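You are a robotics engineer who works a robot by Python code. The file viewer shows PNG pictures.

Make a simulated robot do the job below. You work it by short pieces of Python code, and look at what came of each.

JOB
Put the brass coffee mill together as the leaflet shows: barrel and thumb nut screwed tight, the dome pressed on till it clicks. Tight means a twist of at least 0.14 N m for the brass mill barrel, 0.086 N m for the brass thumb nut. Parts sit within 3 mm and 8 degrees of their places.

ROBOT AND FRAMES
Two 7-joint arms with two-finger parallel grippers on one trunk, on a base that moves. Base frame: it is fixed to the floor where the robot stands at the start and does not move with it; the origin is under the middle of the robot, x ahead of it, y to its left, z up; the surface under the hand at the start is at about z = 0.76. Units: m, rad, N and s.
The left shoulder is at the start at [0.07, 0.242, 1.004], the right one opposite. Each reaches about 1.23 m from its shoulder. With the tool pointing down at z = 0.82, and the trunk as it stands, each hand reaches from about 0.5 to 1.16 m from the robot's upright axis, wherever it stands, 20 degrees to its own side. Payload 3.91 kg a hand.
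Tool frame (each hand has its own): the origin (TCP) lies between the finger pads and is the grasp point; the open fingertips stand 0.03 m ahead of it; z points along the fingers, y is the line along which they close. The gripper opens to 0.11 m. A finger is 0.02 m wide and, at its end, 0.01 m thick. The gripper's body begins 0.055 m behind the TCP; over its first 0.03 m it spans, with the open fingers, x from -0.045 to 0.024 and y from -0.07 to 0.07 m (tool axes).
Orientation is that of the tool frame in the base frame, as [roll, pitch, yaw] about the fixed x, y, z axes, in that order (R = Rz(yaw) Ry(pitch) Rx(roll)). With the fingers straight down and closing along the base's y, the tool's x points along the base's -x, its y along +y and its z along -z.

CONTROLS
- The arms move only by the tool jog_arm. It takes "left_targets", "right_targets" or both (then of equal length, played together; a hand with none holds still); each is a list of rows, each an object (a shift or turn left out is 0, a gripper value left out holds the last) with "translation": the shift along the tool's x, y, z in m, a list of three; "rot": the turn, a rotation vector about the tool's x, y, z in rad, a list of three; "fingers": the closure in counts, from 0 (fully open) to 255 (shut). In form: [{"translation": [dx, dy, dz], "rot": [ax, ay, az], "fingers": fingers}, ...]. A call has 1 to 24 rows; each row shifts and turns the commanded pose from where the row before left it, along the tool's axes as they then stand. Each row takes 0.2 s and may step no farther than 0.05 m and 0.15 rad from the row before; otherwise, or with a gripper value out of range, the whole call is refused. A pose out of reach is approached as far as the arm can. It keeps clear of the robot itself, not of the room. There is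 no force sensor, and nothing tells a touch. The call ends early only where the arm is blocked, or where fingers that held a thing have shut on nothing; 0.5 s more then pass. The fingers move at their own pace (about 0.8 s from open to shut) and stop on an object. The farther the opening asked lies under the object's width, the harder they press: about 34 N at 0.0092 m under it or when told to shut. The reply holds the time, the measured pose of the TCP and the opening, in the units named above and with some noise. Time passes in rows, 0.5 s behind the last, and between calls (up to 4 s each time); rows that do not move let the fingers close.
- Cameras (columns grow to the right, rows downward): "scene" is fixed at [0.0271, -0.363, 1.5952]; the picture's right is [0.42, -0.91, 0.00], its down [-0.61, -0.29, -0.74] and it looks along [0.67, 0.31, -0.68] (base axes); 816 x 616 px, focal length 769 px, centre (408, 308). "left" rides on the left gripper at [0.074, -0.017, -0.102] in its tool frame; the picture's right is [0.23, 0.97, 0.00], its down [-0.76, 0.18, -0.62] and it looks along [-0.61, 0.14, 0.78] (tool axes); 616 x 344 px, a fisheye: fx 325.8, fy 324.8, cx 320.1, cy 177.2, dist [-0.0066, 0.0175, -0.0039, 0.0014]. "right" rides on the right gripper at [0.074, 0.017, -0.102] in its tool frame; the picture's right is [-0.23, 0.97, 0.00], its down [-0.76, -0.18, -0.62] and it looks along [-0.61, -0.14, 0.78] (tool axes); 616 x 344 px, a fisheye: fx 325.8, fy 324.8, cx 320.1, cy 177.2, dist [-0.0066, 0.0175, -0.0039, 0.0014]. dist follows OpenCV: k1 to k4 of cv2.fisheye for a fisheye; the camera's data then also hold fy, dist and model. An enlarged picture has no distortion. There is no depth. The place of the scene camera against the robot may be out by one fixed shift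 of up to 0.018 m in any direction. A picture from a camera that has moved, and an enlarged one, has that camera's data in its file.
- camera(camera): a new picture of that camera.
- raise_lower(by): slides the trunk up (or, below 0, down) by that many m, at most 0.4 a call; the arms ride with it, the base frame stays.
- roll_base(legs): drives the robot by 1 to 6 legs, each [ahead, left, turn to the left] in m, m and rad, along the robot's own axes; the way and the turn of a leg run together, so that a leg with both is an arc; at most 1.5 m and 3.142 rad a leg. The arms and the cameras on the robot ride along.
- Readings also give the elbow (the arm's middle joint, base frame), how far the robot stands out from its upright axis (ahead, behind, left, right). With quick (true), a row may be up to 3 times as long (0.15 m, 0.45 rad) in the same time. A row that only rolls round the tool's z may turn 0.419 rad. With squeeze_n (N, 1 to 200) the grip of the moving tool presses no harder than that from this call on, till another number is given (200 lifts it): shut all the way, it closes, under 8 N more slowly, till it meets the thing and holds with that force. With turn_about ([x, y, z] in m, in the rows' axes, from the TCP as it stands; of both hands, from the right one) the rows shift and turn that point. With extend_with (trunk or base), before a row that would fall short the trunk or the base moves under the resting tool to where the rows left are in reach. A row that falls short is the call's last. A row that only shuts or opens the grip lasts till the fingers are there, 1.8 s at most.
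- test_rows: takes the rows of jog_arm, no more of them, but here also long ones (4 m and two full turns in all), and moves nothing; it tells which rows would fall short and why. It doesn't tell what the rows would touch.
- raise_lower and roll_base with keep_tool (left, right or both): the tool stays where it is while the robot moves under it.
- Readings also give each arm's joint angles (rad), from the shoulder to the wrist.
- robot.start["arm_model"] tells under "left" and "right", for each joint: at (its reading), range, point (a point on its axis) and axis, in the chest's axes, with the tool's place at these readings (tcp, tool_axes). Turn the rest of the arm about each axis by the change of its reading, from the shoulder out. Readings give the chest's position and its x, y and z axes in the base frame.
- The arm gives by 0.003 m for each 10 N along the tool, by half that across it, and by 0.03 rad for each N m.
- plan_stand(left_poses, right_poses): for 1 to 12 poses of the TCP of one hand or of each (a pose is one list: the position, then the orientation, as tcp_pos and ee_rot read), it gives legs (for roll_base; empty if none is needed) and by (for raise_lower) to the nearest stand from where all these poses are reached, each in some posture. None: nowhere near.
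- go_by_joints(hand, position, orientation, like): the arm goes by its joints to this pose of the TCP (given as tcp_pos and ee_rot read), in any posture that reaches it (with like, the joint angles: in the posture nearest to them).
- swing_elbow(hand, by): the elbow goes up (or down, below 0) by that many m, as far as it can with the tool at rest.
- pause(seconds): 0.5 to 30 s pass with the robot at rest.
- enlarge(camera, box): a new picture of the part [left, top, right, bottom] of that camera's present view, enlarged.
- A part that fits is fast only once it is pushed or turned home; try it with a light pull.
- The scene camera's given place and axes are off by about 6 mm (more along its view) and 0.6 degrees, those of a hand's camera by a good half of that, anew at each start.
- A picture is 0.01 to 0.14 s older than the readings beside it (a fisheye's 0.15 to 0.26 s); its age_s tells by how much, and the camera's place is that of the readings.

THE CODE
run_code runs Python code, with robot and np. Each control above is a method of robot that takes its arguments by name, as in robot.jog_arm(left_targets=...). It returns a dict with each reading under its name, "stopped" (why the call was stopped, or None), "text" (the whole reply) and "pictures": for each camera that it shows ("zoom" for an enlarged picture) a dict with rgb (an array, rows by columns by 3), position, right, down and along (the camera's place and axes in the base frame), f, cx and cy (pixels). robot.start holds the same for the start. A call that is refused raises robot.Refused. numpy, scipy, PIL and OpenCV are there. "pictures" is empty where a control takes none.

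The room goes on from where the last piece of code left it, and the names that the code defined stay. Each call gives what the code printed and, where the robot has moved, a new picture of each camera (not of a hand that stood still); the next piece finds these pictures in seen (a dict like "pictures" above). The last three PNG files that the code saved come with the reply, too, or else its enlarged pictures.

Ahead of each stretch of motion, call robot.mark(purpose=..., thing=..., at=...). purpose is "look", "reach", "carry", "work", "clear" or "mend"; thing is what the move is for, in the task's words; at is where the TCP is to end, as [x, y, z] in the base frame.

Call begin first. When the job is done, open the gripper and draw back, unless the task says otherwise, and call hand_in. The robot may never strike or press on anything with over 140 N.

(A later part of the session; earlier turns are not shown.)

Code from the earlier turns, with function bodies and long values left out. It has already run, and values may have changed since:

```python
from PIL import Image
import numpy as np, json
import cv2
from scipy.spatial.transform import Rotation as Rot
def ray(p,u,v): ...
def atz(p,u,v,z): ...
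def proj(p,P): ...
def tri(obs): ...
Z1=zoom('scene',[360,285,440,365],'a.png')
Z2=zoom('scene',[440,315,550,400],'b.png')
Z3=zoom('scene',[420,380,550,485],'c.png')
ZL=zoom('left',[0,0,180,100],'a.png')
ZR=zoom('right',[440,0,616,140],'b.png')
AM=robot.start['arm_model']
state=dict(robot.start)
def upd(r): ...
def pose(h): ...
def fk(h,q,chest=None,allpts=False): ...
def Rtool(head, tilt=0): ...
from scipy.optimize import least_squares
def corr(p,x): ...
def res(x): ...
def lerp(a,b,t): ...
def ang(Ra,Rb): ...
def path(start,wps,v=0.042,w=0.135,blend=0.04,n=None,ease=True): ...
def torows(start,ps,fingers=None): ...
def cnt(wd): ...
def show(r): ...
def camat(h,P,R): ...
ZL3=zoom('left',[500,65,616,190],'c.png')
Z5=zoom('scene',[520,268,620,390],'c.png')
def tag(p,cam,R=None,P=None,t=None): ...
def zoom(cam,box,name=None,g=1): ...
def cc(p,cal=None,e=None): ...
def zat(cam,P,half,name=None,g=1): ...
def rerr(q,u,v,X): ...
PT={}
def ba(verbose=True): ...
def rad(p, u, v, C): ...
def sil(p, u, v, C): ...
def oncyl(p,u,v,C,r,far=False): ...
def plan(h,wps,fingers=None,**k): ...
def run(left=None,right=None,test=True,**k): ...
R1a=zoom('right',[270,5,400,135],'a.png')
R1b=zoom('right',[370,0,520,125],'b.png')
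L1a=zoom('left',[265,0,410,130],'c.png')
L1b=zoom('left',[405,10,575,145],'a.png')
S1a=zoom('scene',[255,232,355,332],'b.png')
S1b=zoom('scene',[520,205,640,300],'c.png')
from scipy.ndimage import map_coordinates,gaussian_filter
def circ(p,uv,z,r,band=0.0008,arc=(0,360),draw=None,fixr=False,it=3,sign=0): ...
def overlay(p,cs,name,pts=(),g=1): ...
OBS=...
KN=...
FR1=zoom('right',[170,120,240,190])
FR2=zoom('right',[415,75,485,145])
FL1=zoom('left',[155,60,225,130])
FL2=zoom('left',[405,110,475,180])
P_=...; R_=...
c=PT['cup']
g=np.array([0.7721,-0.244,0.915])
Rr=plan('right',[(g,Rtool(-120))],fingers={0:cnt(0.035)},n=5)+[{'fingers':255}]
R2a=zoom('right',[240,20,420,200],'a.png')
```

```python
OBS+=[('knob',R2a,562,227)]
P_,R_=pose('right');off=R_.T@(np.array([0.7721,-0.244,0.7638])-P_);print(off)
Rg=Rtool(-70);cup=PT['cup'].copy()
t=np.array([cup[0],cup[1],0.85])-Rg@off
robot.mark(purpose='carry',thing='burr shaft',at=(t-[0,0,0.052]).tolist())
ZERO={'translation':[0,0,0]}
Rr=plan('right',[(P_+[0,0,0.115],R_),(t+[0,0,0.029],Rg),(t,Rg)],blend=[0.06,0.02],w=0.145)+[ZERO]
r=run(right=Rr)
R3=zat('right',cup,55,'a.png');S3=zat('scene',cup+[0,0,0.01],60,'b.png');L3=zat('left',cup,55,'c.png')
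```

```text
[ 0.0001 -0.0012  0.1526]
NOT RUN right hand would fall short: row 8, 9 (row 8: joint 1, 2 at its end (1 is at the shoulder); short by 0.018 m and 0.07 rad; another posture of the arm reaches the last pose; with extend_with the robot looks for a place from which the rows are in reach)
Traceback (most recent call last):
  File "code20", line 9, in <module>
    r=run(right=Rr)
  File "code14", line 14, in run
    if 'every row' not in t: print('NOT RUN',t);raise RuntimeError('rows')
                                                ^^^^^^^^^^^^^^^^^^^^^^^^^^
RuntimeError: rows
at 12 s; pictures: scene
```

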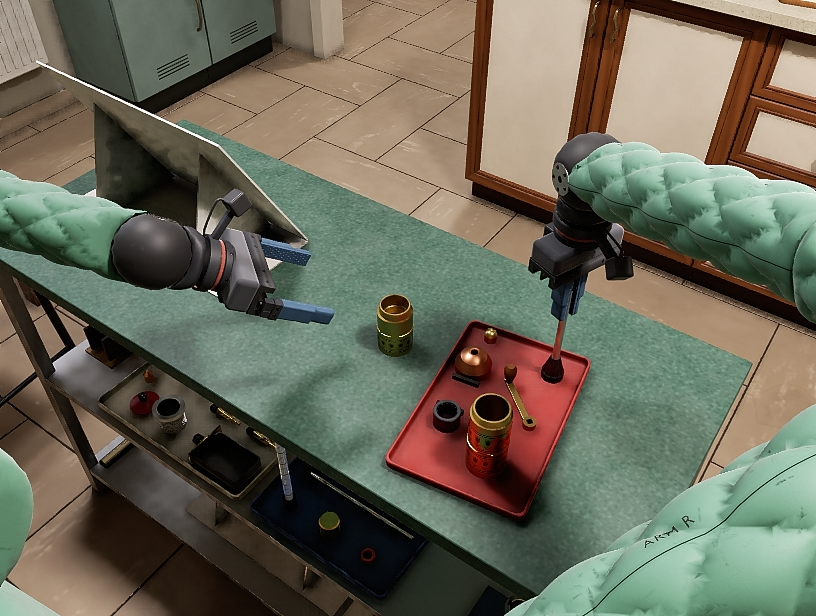

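```python
def ik(h,P,R,q0,chest=None,wq=0.003):
    rg=np.array(AM[h]['range']);q0=np.clip(q0,rg[:,0]+1e-3,rg[:,1]-1e-3)
    def f(q):
        p,r_=fk(h,q,chest);m=np.minimum(q-rg[:,0],rg[:,1]-q)
        return np.r_[(p-P),0.3*Rot.from_matrix(r_.T@R).as_rotvec(),wq*0.3*(q-q0),wq*3*np.maximum(0,0.4-m)]
    s=least_squares(f,q0,bounds=(rg[:,0],rg[:,1]));return s.x,round(float(np.linalg.norm(s.fun[:6])),4)
ch=np.array(state['chest position'])
for d in(0,0.12,0.17,0.21):
    print('shift',d);c_=ch+[0,d,0]
    for P in([cup[0],cup[1],0.93],[cup[0],cup[1],1.11],[0.592,-0.2135,0.87],[0.799,-0.139,0.795]):
        q,e=ik('right',np.array(P),Rtool(-70),np.array(state['right_joint angles']),c_);print(' R',q.round(2),e,fk('right',q,c_,True)[3].round(2))
    for P,R in(([cup[0],cup[1],0.80],Rtool(-45,70)),([0.62,-0.13,0.79],Rtool(-60,60)),([0.667,0.05,0.99],Rtool(-45,80))):
        q,e=ik('left',np.array(P),R,np.array(state['left_joint angles']),c_);print(' L',q.round(2),e,fk('left',q,c_,True)[3].round(2))
```

```text
shift 0
 R [-1.15  2.57  1.28  1.86  1.89 -1.36 -0.71] 0.0368 [ 0.51 -0.5   1.19]
 R [-1.14  2.57  1.57  1.74  1.96 -1.66 -0.72] 0.0418 [ 0.5 -0.5  1.2]
 R [-0.84  2.3   0.83  2.23  1.87 -1.18 -0.77] 0.0 [ 0.37 -0.62  1.24]
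 R [-1.15  2.57  0.96  1.73  1.88 -1.15 -0.94] 0.0061 [ 0.51 -0.51  1.18]
 L [ 0.71  0.59 -0.85  2.13 -2.59  0.88  0.44] 0.0001 [0.39 0.52 0.67]
 L [ 1.18  0.58 -1.42  2.21 -2.51  0.84  0.75] 0.0 [0.51 0.51 0.83]
 L [ 1.05  0.84 -0.93  2.36 -2.52  0.82  0.79] 0.0001 [0.41 0.63 0.83]
shift 0.12
 R [-0.95  2.52  0.98  1.87  2.01 -1.26 -0.89] 0.0001 [ 0.45 -0.41  1.26]
 R [-0.86  2.51  1.18  1.73  2.13 -1.55 -0.94] 0.0001 [ 0.43 -0.41  1.29]
 R [-0.73  2.08  0.7   2.21  1.82 -1.28 -0.98] 0.0 [ 0.28 -0.58  1.2 ]
 R [-1.02  2.48  0.74  1.74  1.96 -1.07 -1.12] 0.0001 [ 0.46 -0.43  1.21]
 L [ 0.75  0.36 -0.93  2.04 -2.75  0.97  0.5 ] 0.0001 [0.44 0.53 0.64]
 L [ 1.17  0.33 -1.43  2.07 -2.59  0.93  0.81] 0.0001 [0.55 0.51 0.81]
 L [ 0.95  0.48 -0.86  2.29 -2.66  1.07  0.68] 0.0001 [0.49 0.59 0.74]
shift 0.17
 R [-0.91  2.45  0.94  1.88  2.   -1.27 -0.96] 0.0001 [ 0.43 -0.39  1.25]
 R [-0.84  2.44  1.15  1.74  2.11 -1.57 -1.  ] 0.0001 [ 0.41 -0.39  1.28]
 R [-0.7   1.98  0.67  2.19  1.79 -1.34 -1.07] 0.0 [ 0.24 -0.56  1.17]
 R [-0.99  2.43  0.69  1.73  1.97 -1.07 -1.2 ] 0.0001 [ 0.44 -0.41  1.21]
 L [ 0.82  0.31 -1.03  1.99 -2.81  0.97  0.6 ] 0.0002 [0.47 0.55 0.66]
 L [ 1.23  0.24 -1.48  2.   -2.61  0.92  0.88] 0.0001 [0.57 0.51 0.83]
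 L [ 1.01  0.41 -0.94  2.24 -2.73  1.09  0.75] 0.0001 [0.51 0.6  0.75]
shift 0.21
 R [-0.89  2.4   0.9   1.89  2.   -1.28 -1.01] 0.0001 [ 0.41 -0.37  1.25]
 R [-0.82  2.39  1.12  1.75  2.1  -1.58 -1.05] 0.0 [ 0.39 -0.38  1.28]
 R [-0.68  1.9   0.66  2.16  1.76 -1.4  -1.14] 0.0 [ 0.22 -0.53  1.14]
 R [-0.97  2.39  0.65  1.72  1.98 -1.07 -1.26] 0.0001 [ 0.43 -0.38  1.21]
 L [ 0.9   0.27 -1.13  1.94 -2.85  0.96  0.71] 0.0002 [0.5  0.57 0.69]
 L [ 1.28  0.17 -1.53  1.93 -2.62  0.91  0.94] 0.0001 [0.59 0.51 0.85]
 L [ 1.08  0.37 -1.03  2.2  -2.78  1.09  0.83] 0.0001 [0.53 0.62 0.78]
at 12 s; pictures: none, as the robot has not moved
```

```python
def ike(h,P,R,q0,ez,chest=None):
    def f(q):
        p,r_=fk(h,q,chest);return np.r_[(p-P),0.3*Rot.from_matrix(r_.T@R).as_rotvec(),0.3*(fk(h,q,chest,True)[3,2]-ez)]
    s=least_squares(f,q0);return s.x.round(2),round(float(np.linalg.norm(s.fun[:6])),4),fk(h,s.x,chest,True)[3].round(2)
c_=ch+[0,0.17,0];q0=np.array(state['left_joint angles'])
for nm,P,R in(('now',*pose('left')),('cup45',[cup[0],cup[1],0.80],Rtool(-45,70)),('cup65',[cup[0],cup[1],0.80],Rtool(-65,70)),('ring',[0.62,-0.13,0.79],Rtool(-60,60)),('ringtop',[cup[0],cup[1],1.02],Rtool(-45,60)),('knob',[0.667,0.05,0.99],Rtool(-45,80))):
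    for ez in(0.9,1.05,1.2): print(nm,ez,*ike('left',np.array(P),R,q0,ez,c_))
```

```text
now 0.9 [ 1.33  0.57 -1.28  2.29 -2.45  1.16  0.97] 0.0 [0.53 0.68 0.9 ]
now 1.05 [ 1.68  0.6  -1.64  2.29 -2.47  0.97  1.25] 0.0 [0.53 0.69 1.05]
now 1.2 [ 2.02  0.53 -1.99  2.29 -2.58  0.78  1.59] 0.0 [0.51 0.66 1.2 ]
cup45 0.9 [ 1.37  0.44 -1.63  1.99 -2.93  0.81  1.3 ] 0.0 [0.57 0.61 0.9 ]
cup45 1.05 [ 1.69  0.37 -1.98  1.99 -3.07  0.77  1.76] 0.0 [0.59 0.58 1.05]
cup45 1.2 [ 1.99  0.18 -2.32  1.99 -3.24  0.77  2.3 ] 0.0 [0.57 0.48 1.2 ]
cup65 0.9 [ 1.36  0.49 -1.6   1.92 -2.55  0.42  0.82] 0.0 [0.55 0.64 0.9 ]
cup65 1.05 [ 1.69  0.42 -1.99  1.92 -3.19  0.32  1.72] 0.0 [0.58 0.61 1.05]
cup65 1.2 [ 2.    0.22 -2.36  1.92 -3.83  0.47  2.67] 0.0 [0.57 0.51 1.2 ]
ring 0.9 [ 1.38  0.25 -1.63  2.   -2.64  0.84  1.06] 0.0 [0.59 0.51 0.9 ]
ring 1.05 [ 1.68  0.19 -1.91  2.   -2.75  0.7   1.47] 0.0 [0.61 0.48 1.05]
ring 1.2 [ 1.98  0.03 -2.19  2.   -3.01  0.6   2.06] 0.0 [0.58 0.4  1.2 ]
ringtop 0.9 [ 1.34  0.32 -1.1   1.97 -2.34  1.24  0.75] 0.0 [0.58 0.55 0.9 ]
ringtop 1.05 [ 1.65  0.41 -1.44  1.97 -2.26  0.99  0.99] 0.0 [0.58 0.6  1.05]
ringtop 1.2 [ 1.98  0.4  -1.8   1.97 -2.24  0.74  1.26] 0.0 [0.54 0.59 1.2 ]
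knob 0.9 [ 1.33  0.55 -1.28  2.24 -2.79  0.96  1.12] 0.0 [0.54 0.67 0.9 ]
knob 1.05 [ 1.68  0.58 -1.64  2.24 -2.9   0.87  1.5 ] 0.0 [0.54 0.68 1.05]
knob 1.2 [ 2.02  0.51 -1.99  2.24 -3.06  0.82  1.93] 0.0 [0.52 0.65 1.2 ]
at 12 s; pictures: none, as the robot has not moved
```

```python
ax0=np.array(state['chest axes']);sv=state['chest axes']
for dx,dy,tu in((-0.07,0.06,17),(-0.10,0.08,20),(-0.12,0.05,25)):
    print('stand',dx,dy,tu);c_=ch+[dx,dy,0];state['chest axes']=Rot.from_euler('z',tu,degrees=True).apply(ax0)
    for P in([cup[0],cup[1],0.93],[cup[0],cup[1],1.11],[0.592,-0.2135,0.87],[0.799,-0.139,0.795]):
        q,e=ik('right',np.array(P),Rtool(-70),np.array(state['right_joint angles']),c_);print(' R',q.round(2),e,fk('right',q,c_,True)[3].round(2))
    for nm,P,R in(('now',*pose('left')),('cup50',[cup[0],cup[1],0.80],Rtool(-50,66)),('ring',[0.62,-0.13,0.79],Rtool(-60,60)),('ringtop',[cup[0],cup[1],1.02],Rtool(-50,60)),('knob',[0.667,0.05,0.99],Rtool(-50,75))):
        for ez in(0.95,1.1): print(' L',nm,ez,*ike('left',np.array(P),R,q0,ez,c_))
state['chest axes']=sv
```

```text
stand -0.07 0.06 17
 R [-0.85  2.32  0.82  1.85  1.99 -1.29 -0.84] 0.0 [ 0.47 -0.42  1.24]
 R [-0.8   2.31  1.06  1.71  2.07 -1.61 -0.87] 0.0 [ 0.46 -0.43  1.26]
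 R [-0.67  1.75  0.72  2.22  1.71 -1.52 -0.87] 0.0 [ 0.31 -0.63  1.08]
 R [-0.88  2.28  0.53  1.73  1.97 -1.07 -1.09] 0.0 [ 0.47 -0.45  1.21]
 L now 0.95 [ 1.45  0.46 -1.41  2.05 -2.22  0.83  0.7 ] 0.0 [0.34 0.65 0.95]
 L now 1.1 [ 1.78  0.45 -1.76  2.05 -2.28  0.58  1.  ] 0.0 [0.34 0.65 1.1 ]
 L cup50 0.95 [ 1.48  0.26 -1.7   1.73 -2.47  0.42  0.88] 0.0 [0.4  0.56 0.95]
 L cup50 1.1 [ 1.78  0.16 -2.06  1.73 -3.11  0.29  1.83] 0.0 [0.42 0.52 1.1 ]
 L ring 0.95 [ 1.48  0.12 -1.71  1.84 -2.38  0.54  0.81] 0.0 [0.43 0.5  0.95]
 L ring 1.1 [ 1.78  0.04 -2.    1.84 -2.74  0.35  1.46] 0.0 [0.44 0.45 1.1 ]
 L ringtop 0.95 [ 1.45  0.19 -1.22  1.72 -2.    0.92  0.38] 0.0 [0.42 0.54 0.95]
 L ringtop 1.1 [ 1.75  0.25 -1.57  1.72 -1.85  0.61  0.54] 0.0 [0.4  0.56 1.1 ]
 L knob 0.95 [ 1.45  0.43 -1.37  1.98 -2.3   0.57  0.7 ] 0.0 [0.35 0.64 0.95]
 L knob 1.1 [ 1.78  0.44 -1.73  1.98 -2.6   0.36  1.25] 0.0 [0.34 0.64 1.1 ]
stand -0.1 0.08 20
 R [-0.81  2.25  0.76  1.81  1.98 -1.31 -0.9 ] 0.0 [ 0.45 -0.41  1.23]
 R [-0.76  2.24  1.01  1.67  2.05 -1.63 -0.92] 0.0 [ 0.43 -0.41  1.25]
 R [-0.68  1.63  0.77  2.17  1.66 -1.61 -0.93] 0.0 [ 0.29 -0.61  1.03]
 R [-0.84  2.23  0.46  1.68  1.99 -1.08 -1.16] 0.0 [ 0.45 -0.42  1.21]
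 L now 0.95 [ 1.46  0.34 -1.42  1.94 -2.19  0.81  0.65] 0.0 [0.32 0.65 0.95]
 L now 1.1 [ 1.77  0.34 -1.75  1.94 -2.23  0.55  0.95] 0.0 [0.32 0.64 1.1 ]
 L cup50 0.95 [ 1.48  0.14 -1.7   1.6  -2.36  0.37  0.76] 0.0 [0.38 0.55 0.95]
 L cup50 1.1 [ 1.78  0.04 -2.06  1.6  -3.14  0.22  1.9 ] 0.0 [0.39 0.5  1.1 ]
 L ring 0.95 [ 1.48  0.02 -1.71  1.72 -2.28  0.5   0.7 ] 0.0 [0.4  0.49 0.95]
 L ring 1.1 [ 1.78 -0.07 -2.    1.72 -2.67  0.28  1.4 ] 0.0 [0.4  0.44 1.1 ]
 L ringtop 0.95 [ 1.45  0.07 -1.22  1.59 -1.97  0.9   0.3 ] 0.0 [0.39 0.52 0.95]
 L ringtop 1.1 [ 1.75  0.13 -1.58  1.59 -1.77  0.59  0.44] 0.0 [0.37 0.54 1.1 ]
 L knob 0.95 [ 1.46  0.31 -1.38  1.86 -2.25  0.54  0.63] 0.0 [0.33 0.63 0.95]
 L knob 1.1 [ 1.77  0.32 -1.72  1.86 -2.55  0.32  1.19] 0.0 [0.32 0.63 1.1 ]
stand -0.12 0.05 25
 R [-0.77  2.19  0.71  1.8   1.97 -1.33 -0.88] 0.0 [ 0.46 -0.42  1.23]
 R [-0.7   2.21  0.92  1.66  2.05 -1.63 -0.91] 0.0 [ 0.44 -0.42  1.25]
 R [-0.03  2.11 -0.19  2.17  1.93 -1.1  -1.02] 0.0 [ 0.29 -0.55  1.27]
 R [-0.78  2.18  0.39  1.67  1.99 -1.08 -1.14] 0.0 [ 0.46 -0.43  1.21]
 L now 0.95 [ 1.46  0.27 -1.42  1.85 -2.09  0.75  0.51] 0.0 [0.27 0.62 0.95]
 L now 1.1 [ 1.77  0.27 -1.75  1.85 -2.09  0.48  0.78] 0.0 [0.27 0.62 1.1 ]
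 L cup50 0.95 [ 1.48  0.06 -1.7   1.51 -2.12  0.31  0.51] 0.0 [0.33 0.52 0.95]
 L cup50 1.1 [ 1.79 -0.04 -2.07  1.51 -3.38  0.12  2.14] 0.0 [0.35 0.47 1.1 ]
 L ring 0.95 [ 1.48 -0.04 -1.71  1.65 -2.11  0.45  0.51] 0.0 [0.35 0.47 0.95]
 L ring 1.1 [ 1.78 -0.13 -2.    1.65 -2.55  0.19  1.27] 0.0 [0.36 0.43 1.1 ]
 L ringtop 0.95 [ 1.45 -0.   -1.21  1.49 -1.89  0.88  0.17] 0.0 [0.35 0.49 0.95]
 L ringtop 1.1 [ 1.75  0.05 -1.58  1.49 -1.61  0.56  0.26] 0.0 [0.33 0.51 1.1 ]
 L knob 0.95 [ 1.46  0.24 -1.38  1.77 -2.08  0.49  0.44] 0.0 [0.28 0.61 0.95]
 L knob 1.1 [ 1.76  0.24 -1.72  1.77 -2.36  0.23  1.  ] 0.0 [0.28 0.61 1.1 ]
at 12 s; pictures: none, as the robot has not moved
```

```python
robot.mark(purpose='carry',thing='burr shaft',at=(t-[0,0,0.052]).tolist())
P_,R_=pose('right')
r=run(right=plan('right',[(P_+[0,0,0.02],R_),(P_+[0,0,0.115],Rtool(-75))],blend=0.01,w=0.148))
r=upd(robot.roll_base(legs=[[-0.072,0.015,0.28]],keep_tool='left'));show(r);print(r['text'])
```

```text
stopped: None t 13.9
left [0.6344, 0.0753, 0.9268] [-3.133, -1.045, -0.791] 0.1098 q [1.826, 0.991, -1.791, 2.414, -2.365, 0.719, 1.073] elb [0.3866, 0.6782, 1.0769]
right [0.7727, -0.243, 1.0308] [3.137, 0.001, -1.304] 0.0093 q [-0.819, 2.416, 0.955, 1.742, 2.089, -1.429, -1.033] elb [0.3949, -0.5754, 1.2781]
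chest [0.0085, 0.0005, 1.0029]
right joints allow a turn about the tool's z of: [4.189, -1.92]
stopped: stopped in leg 1: the robot was blocked (the scanner: something stands in the base's way); the commanded pose is now the measured one t 17.5
left [0.6342, 0.0751, 0.9268] [-3.132, -1.043, -0.785] 0.1098 q [1.803, 0.761, -1.777, 2.25, -2.321, 0.637, 1.023] elb [0.3459, 0.6601, 1.0952]
right [0.7612, -0.1214, 1.0307] [3.138, 0.0, -1.154] 0.0093 q [-0.819, 2.414, 0.953, 1.745, 2.087, -1.428, -1.03] elb [0.4377, -0.5124, 1.2806]
chest [-0.0292, 0.0062, 1.0058]
time_s: 17.5
left_tcp_pos: [0.6342, 0.0751, 0.9268]
left_ee_rot: [-3.132, -1.043, -0.785]
left_width: 0.1098
left_joint angles: [1.803, 0.761, -1.777, 2.25, -2.321, 0.637, 1.023]
left_elbow: [0.3459, 0.6601, 1.0952]
right_tcp_pos: [0.7612, -0.1214, 1.0307]
right_ee_rot: [3.138, 0.0, -1.154]
right_width: 0.0093
right_joint angles: [-0.819, 2.414, 0.953, 1.745, 2.087, -1.428, -1.03]
right_elbow: [0.4377, -0.5124, 1.2806]
trunk travel left (down, up): [-0.45, 0.49]
robot x, y, heading: [-0.0406, 0.0046, 0.149]
stands out: [0.833, 0.27, 0.675, 0.68]
chest position: [-0.0292, 0.0062, 1.0058]
chest axes: [[0.9887, 0.1496, -0.0094], [-0.1496, 0.9888, 0.0005], [0.0094, 0.0009, 1.0]]
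stopped in leg 1: the robot was blocked (the scanner: something stands in the base's way); the commanded pose is now the measured one
at 18 s; pictures: scene, right
```

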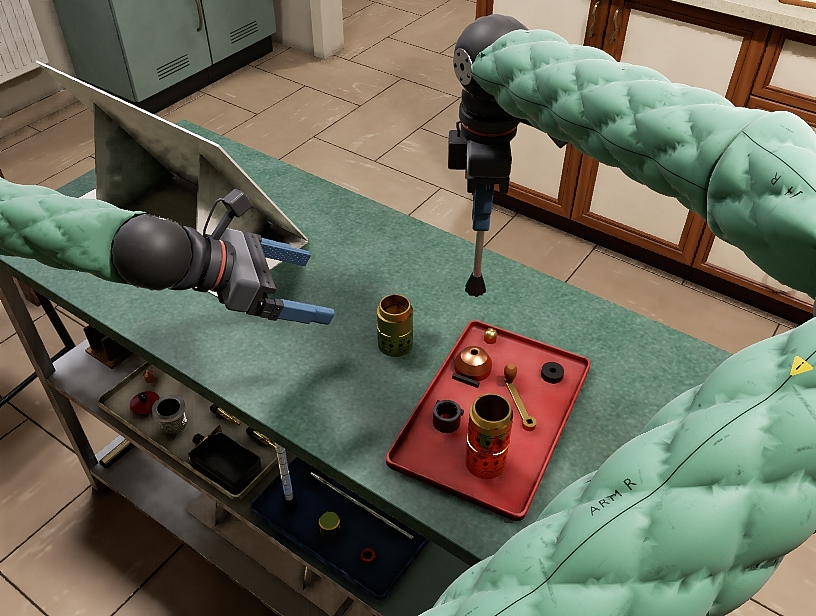

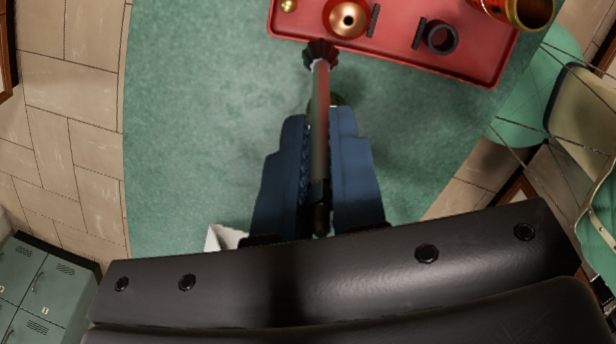

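```python
Rb=zoom('right',[430,10,616,280],'a.png',g=.7)
S4=zoom('scene',[445,260,505,305],'b.png',g=.7);S5=zoom('scene',[525,352,580,393],'c.png',g=.7)
R4=tag(seen['right'],'right')
```

```text
at 18 s; pictures: a.png, b.png, c.png
```

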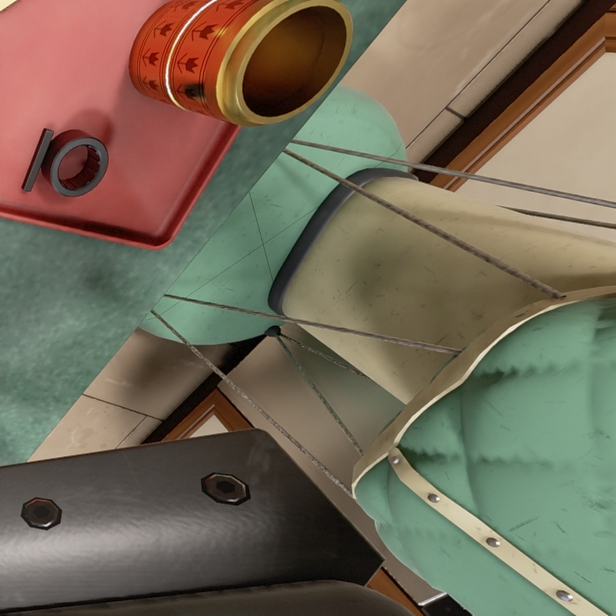

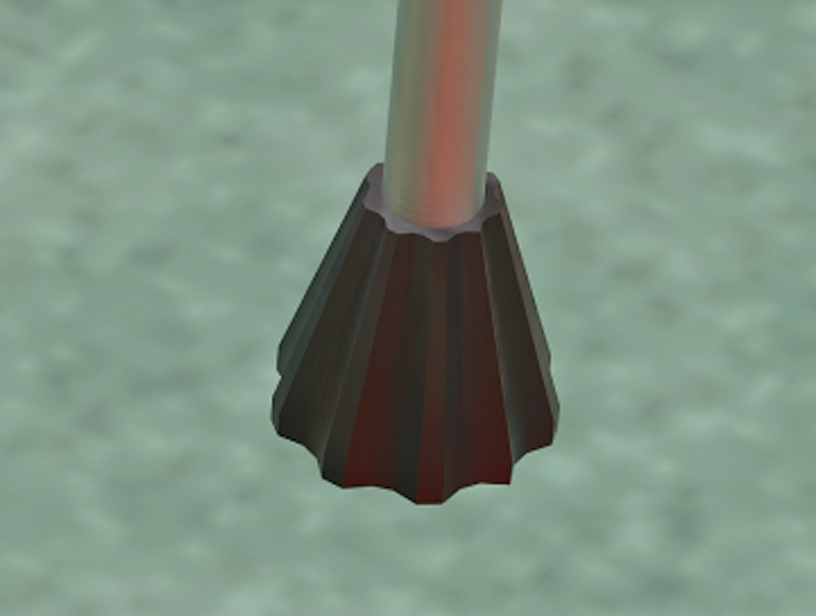

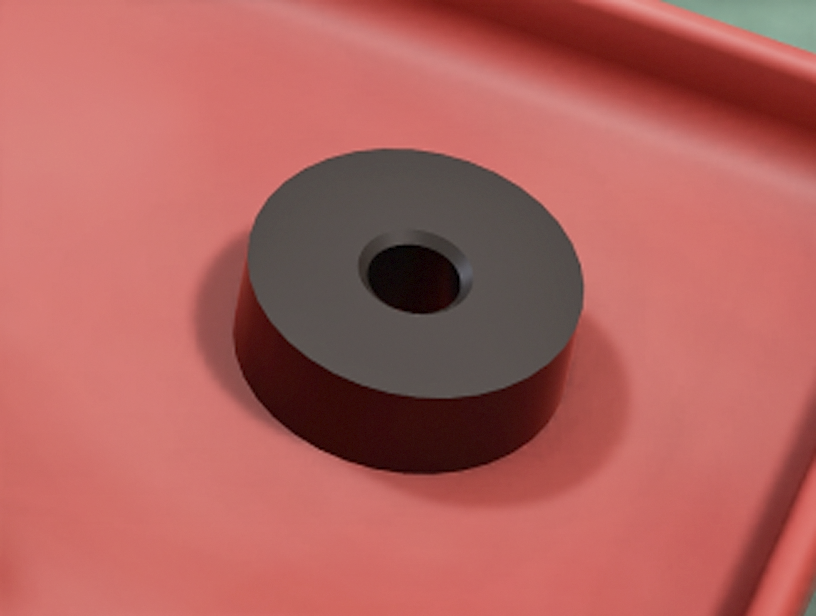

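```python
q=cc(Rb)
print('plinth',[atz(q,*uv,0) for uv in[(422,163),(585,0),(143,440),(255,342)]])
print('base',[atz(q,*uv,0.25) for uv in[(345,88),(405,150),(200,345),(150,332),(268,332)]])
print('table edge',[atz(q,*uv,0.76) for uv in[(405,0),(30,458)]])
for P in([cup[0],cup[1],0.93],[cup[0],cup[1],1.0],[cup[0],cup[1],1.11],[0.592,-0.2135,0.87],[0.799,-0.139,0.795]):
    q_,e=ik('right',np.array(P),Rtool(-70),np.array(state['right_joint angles']));print(' R',q_.round(2),e,fk('right',q_,None,True)[3].round(2))
print(robot.test_rows(right_targets=plan('right',[([cup[0],cup[1],1.03],Rg),([cup[0],cup[1],0.93],Rg),([cup[0],cup[1],1.11],Rg)],blend=0.001))['text'])
```

```text
plinth [array([-0.4452, -0.1673,  0.    ]), array([-0.4921, -0.4563,  0.    ]), array([-0.2949,  0.7201,  0.    ]), array([-0.3993,  0.3121,  0.    ])]
base [array([ 0.0401, -0.2421,  0.25  ]), array([-0.1288, -0.185 ,  0.25  ]), array([-0.0261,  0.2296,  0.25  ]), array([0.0993, 0.2201, 0.25  ]), array([-0.1493,  0.1723,  0.25  ])]
table edge [array([ 0.4673, -0.26  ,  0.76  ]), array([0.5351, 0.1543, 0.76  ])]
 R [-0.97  2.55  0.98  1.8   2.02 -1.27 -0.78] 0.0001 [ 0.5  -0.44  1.25]
 R [-0.93  2.54  1.05  1.76  2.07 -1.37 -0.8 ] 0.0001 [ 0.49 -0.44  1.27]
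 R [-0.88  2.54  1.17  1.67  2.12 -1.55 -0.83] 0.0001 [ 0.47 -0.44  1.29]
 R [-0.75  2.12  0.72  2.23  1.82 -1.25 -0.78] 0.0 [ 0.36 -0.63  1.21]
 R [-1.03  2.48  0.74  1.72  1.97 -1.07 -1.  ] 0.0001 [ 0.5  -0.47  1.21]
every row is in reach
at 18 s; pictures: scene
```

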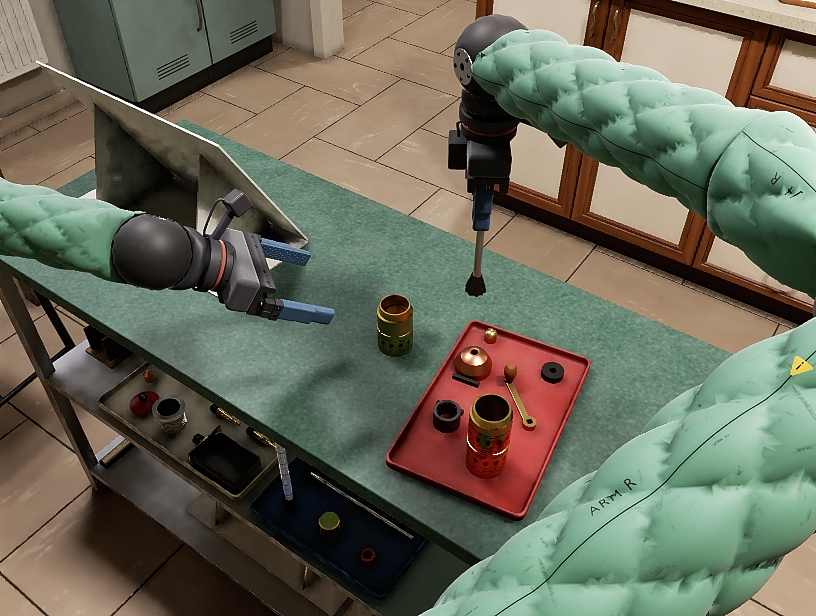

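```python
robot.mark(purpose='carry',thing='burr shaft',at=(t-[0,0,0.052]).tolist())
r=upd(robot.roll_base(legs=[[0.018,0.0,0.12]],keep_tool='left'));show(r);print(r['robot x, y, heading'])
S6=zat('scene',pose('right')[0]-[0,0,0.08],120,'a.png')
R5=zat('right',cup,45,'b.png',g=.7);R5b=zoom('right',[320,0,480,110],'c.png')
```

```text
stopped: None t 19.2
left [0.6318, 0.0769, 0.9282] [-3.135, -1.04, -0.778] 0.1098 q [1.789, 0.621, -1.751, 2.222, -2.314, 0.627, 1.026] elb [0.3409, 0.6546, 1.0984]
right [0.7877, -0.0201, 1.03] [3.138, 0.002, -1.032] 0.0093 q [-0.817, 2.412, 0.953, 1.747, 2.087, -1.428, -1.03] elb [0.5149, -0.444, 1.2799]
chest [-0.0113, 0.0092, 1.0056]
[-0.0203, 0.0077, 0.274]
at 19 s; pictures: scene, right, a.png, b.png, c.png
```

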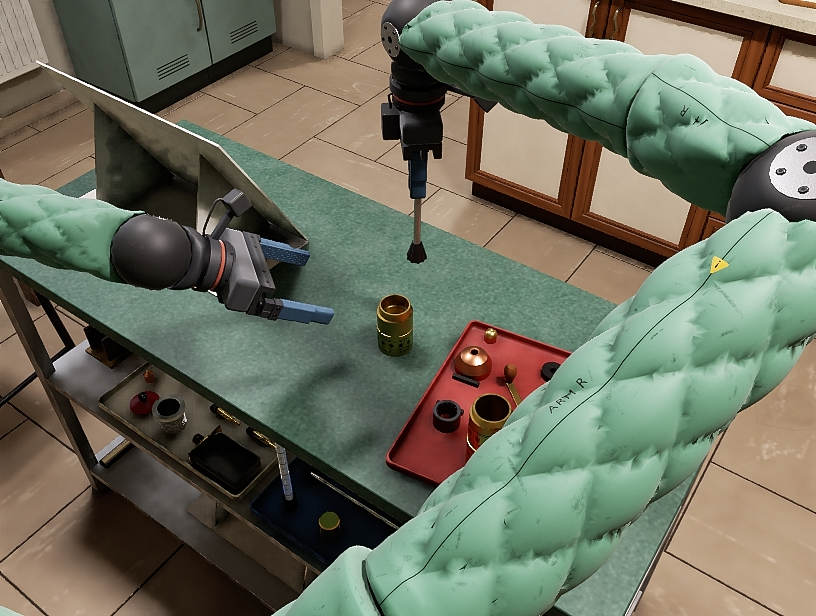

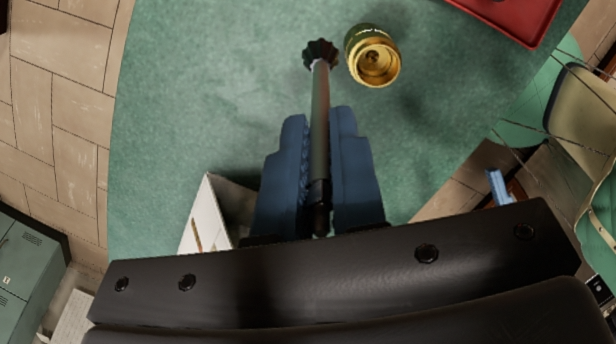

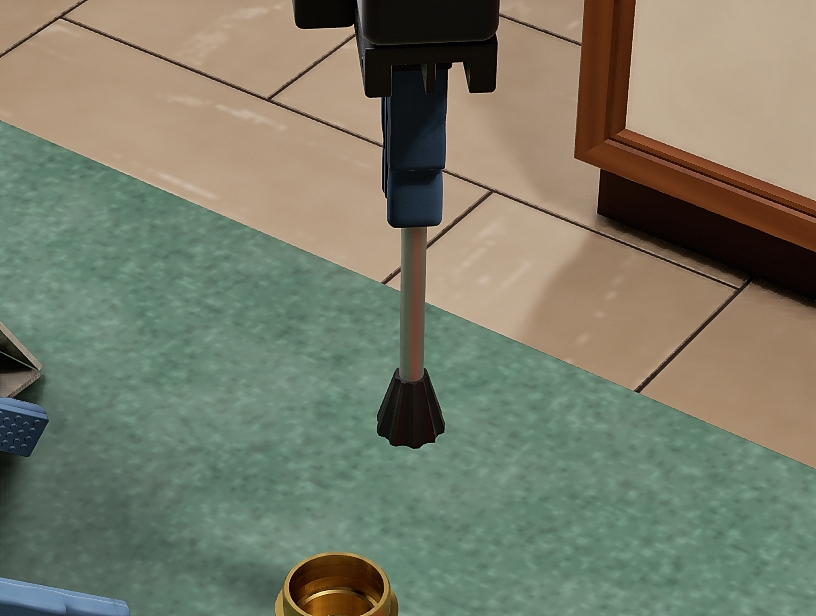

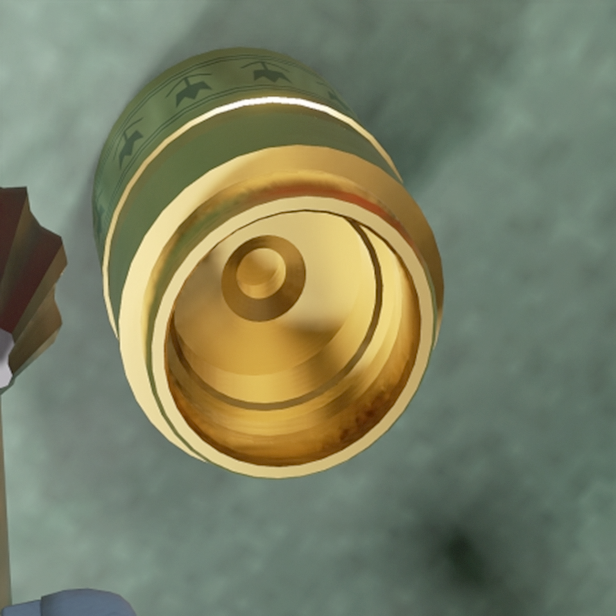

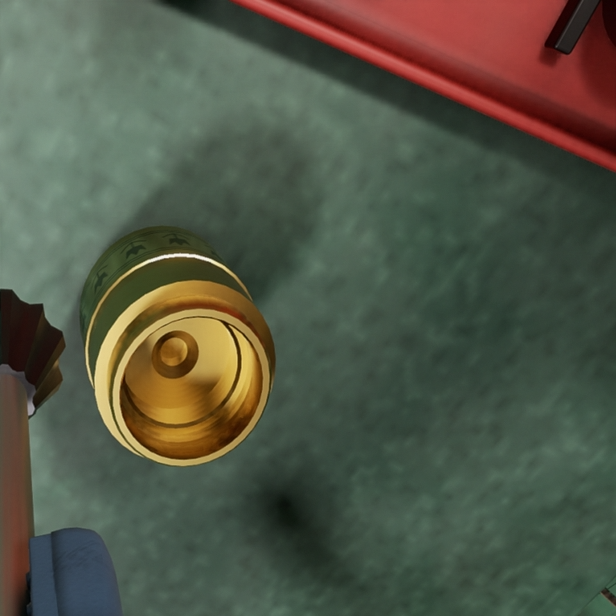

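```python
C5,_,_=circ(R5,(292,336),cup[2],0.0198,sign=1,arc=(70,290),band=.0012,draw='a.png')
L5=zat('left',cup,50);C5l,_,_=circ(L5,cup,cup[2],0.0198,sign=1,band=.002,draw='b.png')
print('cup',cup)
s_=sil(R5,263.5,278.5,C5);print('socket',s_);circ(R5,(263.5,278.5),s_[1],0.0068,band=.0005);print(sil(R5,261,273,C5));circ(R5,(261,273),s_[1]-.0025,0.0042,band=.0005)
P_,R_=pose('right');print('pin',P_+R_@off)
print('scene',sil(S6,377,425,P_+R_@off),sil(S6,445,427,P_+R_@off))
R5c=zoom('right',[285,20,355,90]);overlay(R5c,[(P_+R_@off+[0,0,.009],.0135),(P_+R_@off+[0,0,.039],.0065)],'c.png',g=.7)
```

```text
circ [ 0.7292 -0.0139  0.8416] r 0.0200 px [291.7 344. ] med 0.03 mm
 circ [ 0.7321 -0.0157  0.8416] r 0.0200 px [344.5 321.4] med 0.05 mm
cup [ 0.7321 -0.0142  0.8416]
socket [0.0002 0.8092]
 circ [ 0.7292 -0.0137  0.8092] r 0.0072 px [263.6 279.3] med 0.03 mm
[0.0002 0.8062]
 circ [ 0.7293 -0.0138  0.8067] r 0.0042 px [261.3 273.6] med 0.02 mm
pin [ 0.7882 -0.0196  0.8774]
scene [-0.0125  0.8892] [0.0159 0.8886]
at 19 s; pictures: a.png, b.png, c.png
```

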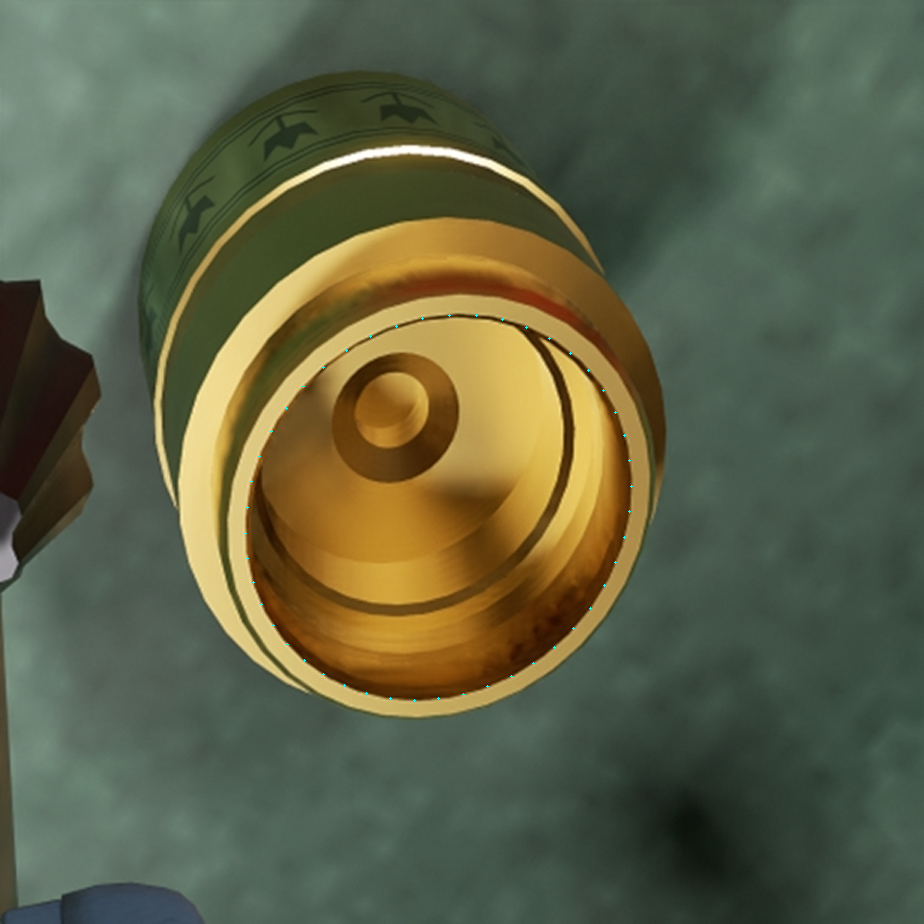

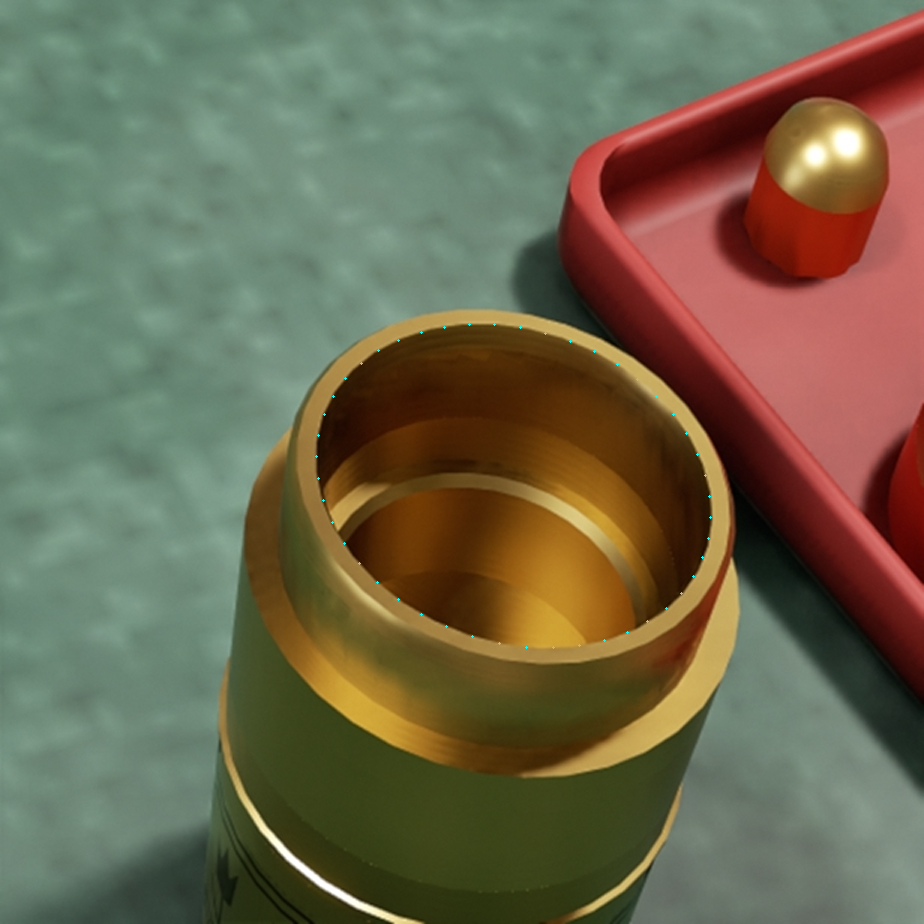

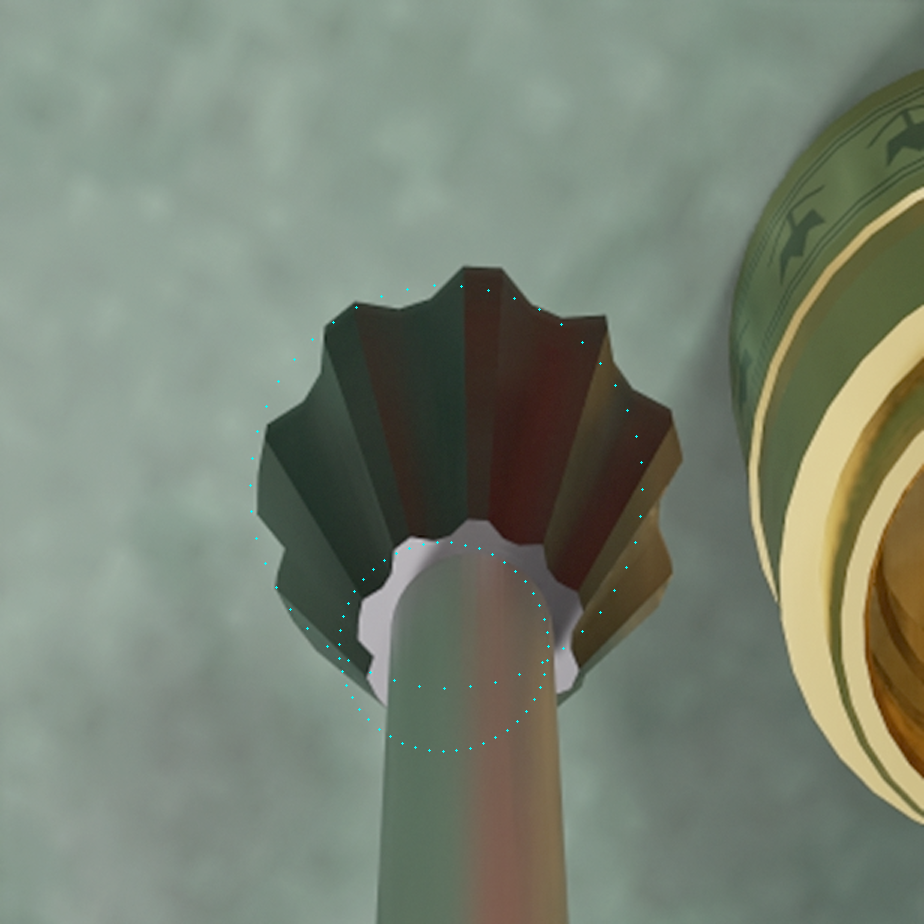

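```python
off=np.array([0.0003,0.0003,0.1526]);cupR=np.array([0.7293,-0.0139,0.8416])
Rg=Rtool(-70)
t=np.array([cupR[0],cupR[1],0.838])-Rg@off
r=run(right=plan('right',[(t+[0,0,0.032],Rg),(t,Rg)],blend=0.02,v=0.025)+[ZERO])
R3=zat('right',cup,50,'a.png');S3=zat('scene',cup+[0,0,0.01],45,'b.png');L3=zat('left',cup,50,'c.png')
```

```text
stopped: None t 21.4
left [0.6335, 0.0754, 0.9271] [-3.137, -1.042, -0.776] 0.1098 q [1.787, 0.621, -1.751, 2.22, -2.314, 0.627, 1.025] elb [0.3409, 0.6546, 1.0984]
right [0.7296, -0.0121, 0.9915] [-3.14, -0.002, -1.221] 0.0093 q [-0.778, 2.4, 0.899, 1.908, 2.07, -1.333, -0.737] elb [0.5038, -0.4552, 1.2855]
chest [-0.0112, 0.0094, 1.0056]
right joints allow a turn about the tool's z of: [3.84, -2.269]
at 21 s; pictures: scene, right, a.png, b.png, c.png
```

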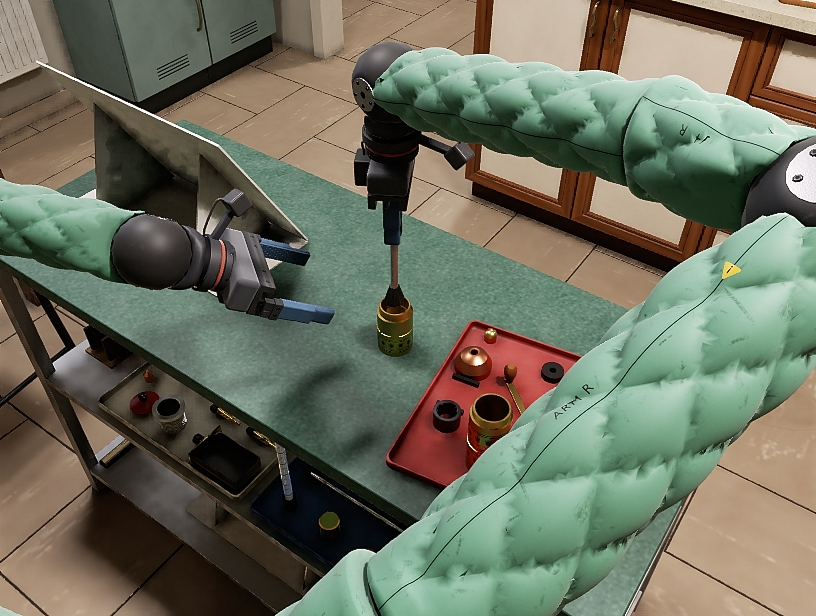

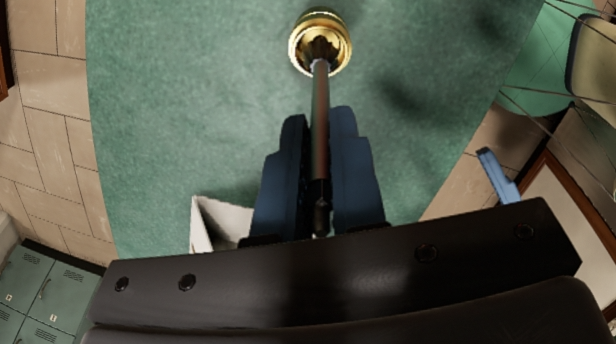

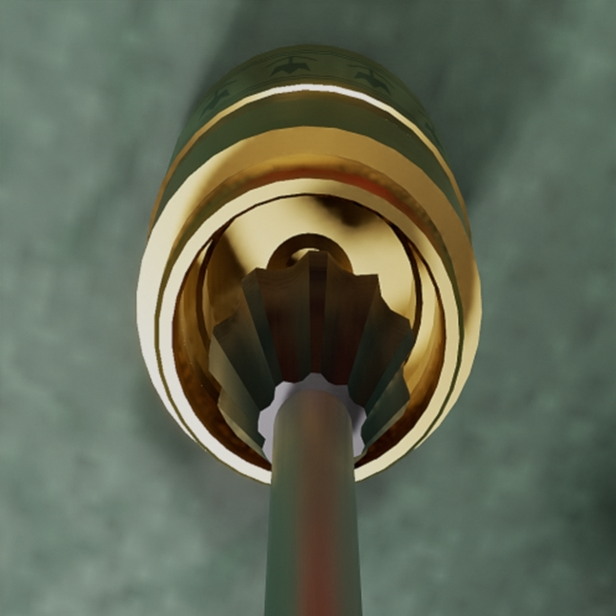

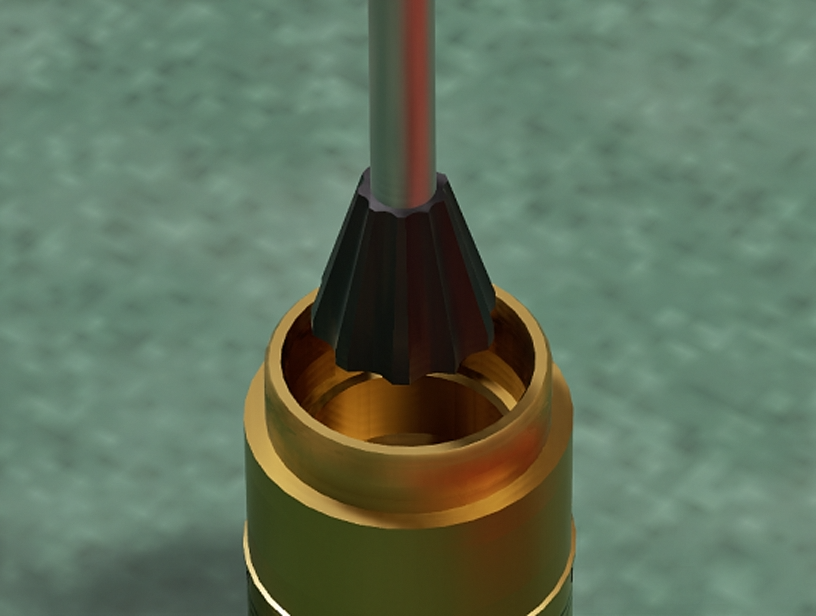

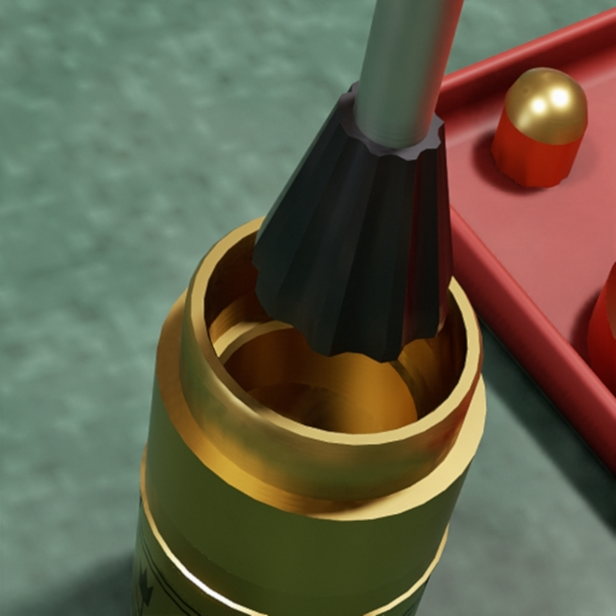

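```python
t=np.array([0.7305,-0.0126,0.9525])
robot.mark(purpose='carry',thing='burr shaft',at=t.tolist())
r=run(right=plan('right',[(t+[0,0,0.022],Rg),(t,Rg)],blend=0.005,v=0.009)+[ZERO])
R3=zat('right',cup,60,'a.png');S3b=zat('scene',cup+[0,0,0.01],45,'b.png');L3=zat('left',cup,50,'c.png')
```

```text
stopped: None t 23.2
left [0.6335, 0.0755, 0.9271] [-3.137, -1.042, -0.776] 0.1098 q [1.789, 0.621, -1.751, 2.22, -2.313, 0.627, 1.025] elb [0.3409, 0.6546, 1.0984]
right [0.7299, -0.0127, 0.9523] [-3.14, -0.002, -1.221] 0.0093 q [-0.82, 2.395, 0.883, 1.93, 2.026, -1.288, -0.716] elb [0.5119, -0.456, 1.2703]
chest [-0.0129, 0.0097, 1.0035]
right joints allow a turn about the tool's z of: [3.84, -2.269]
at 23 s; pictures: scene, right, a.png, b.png, c.png
```

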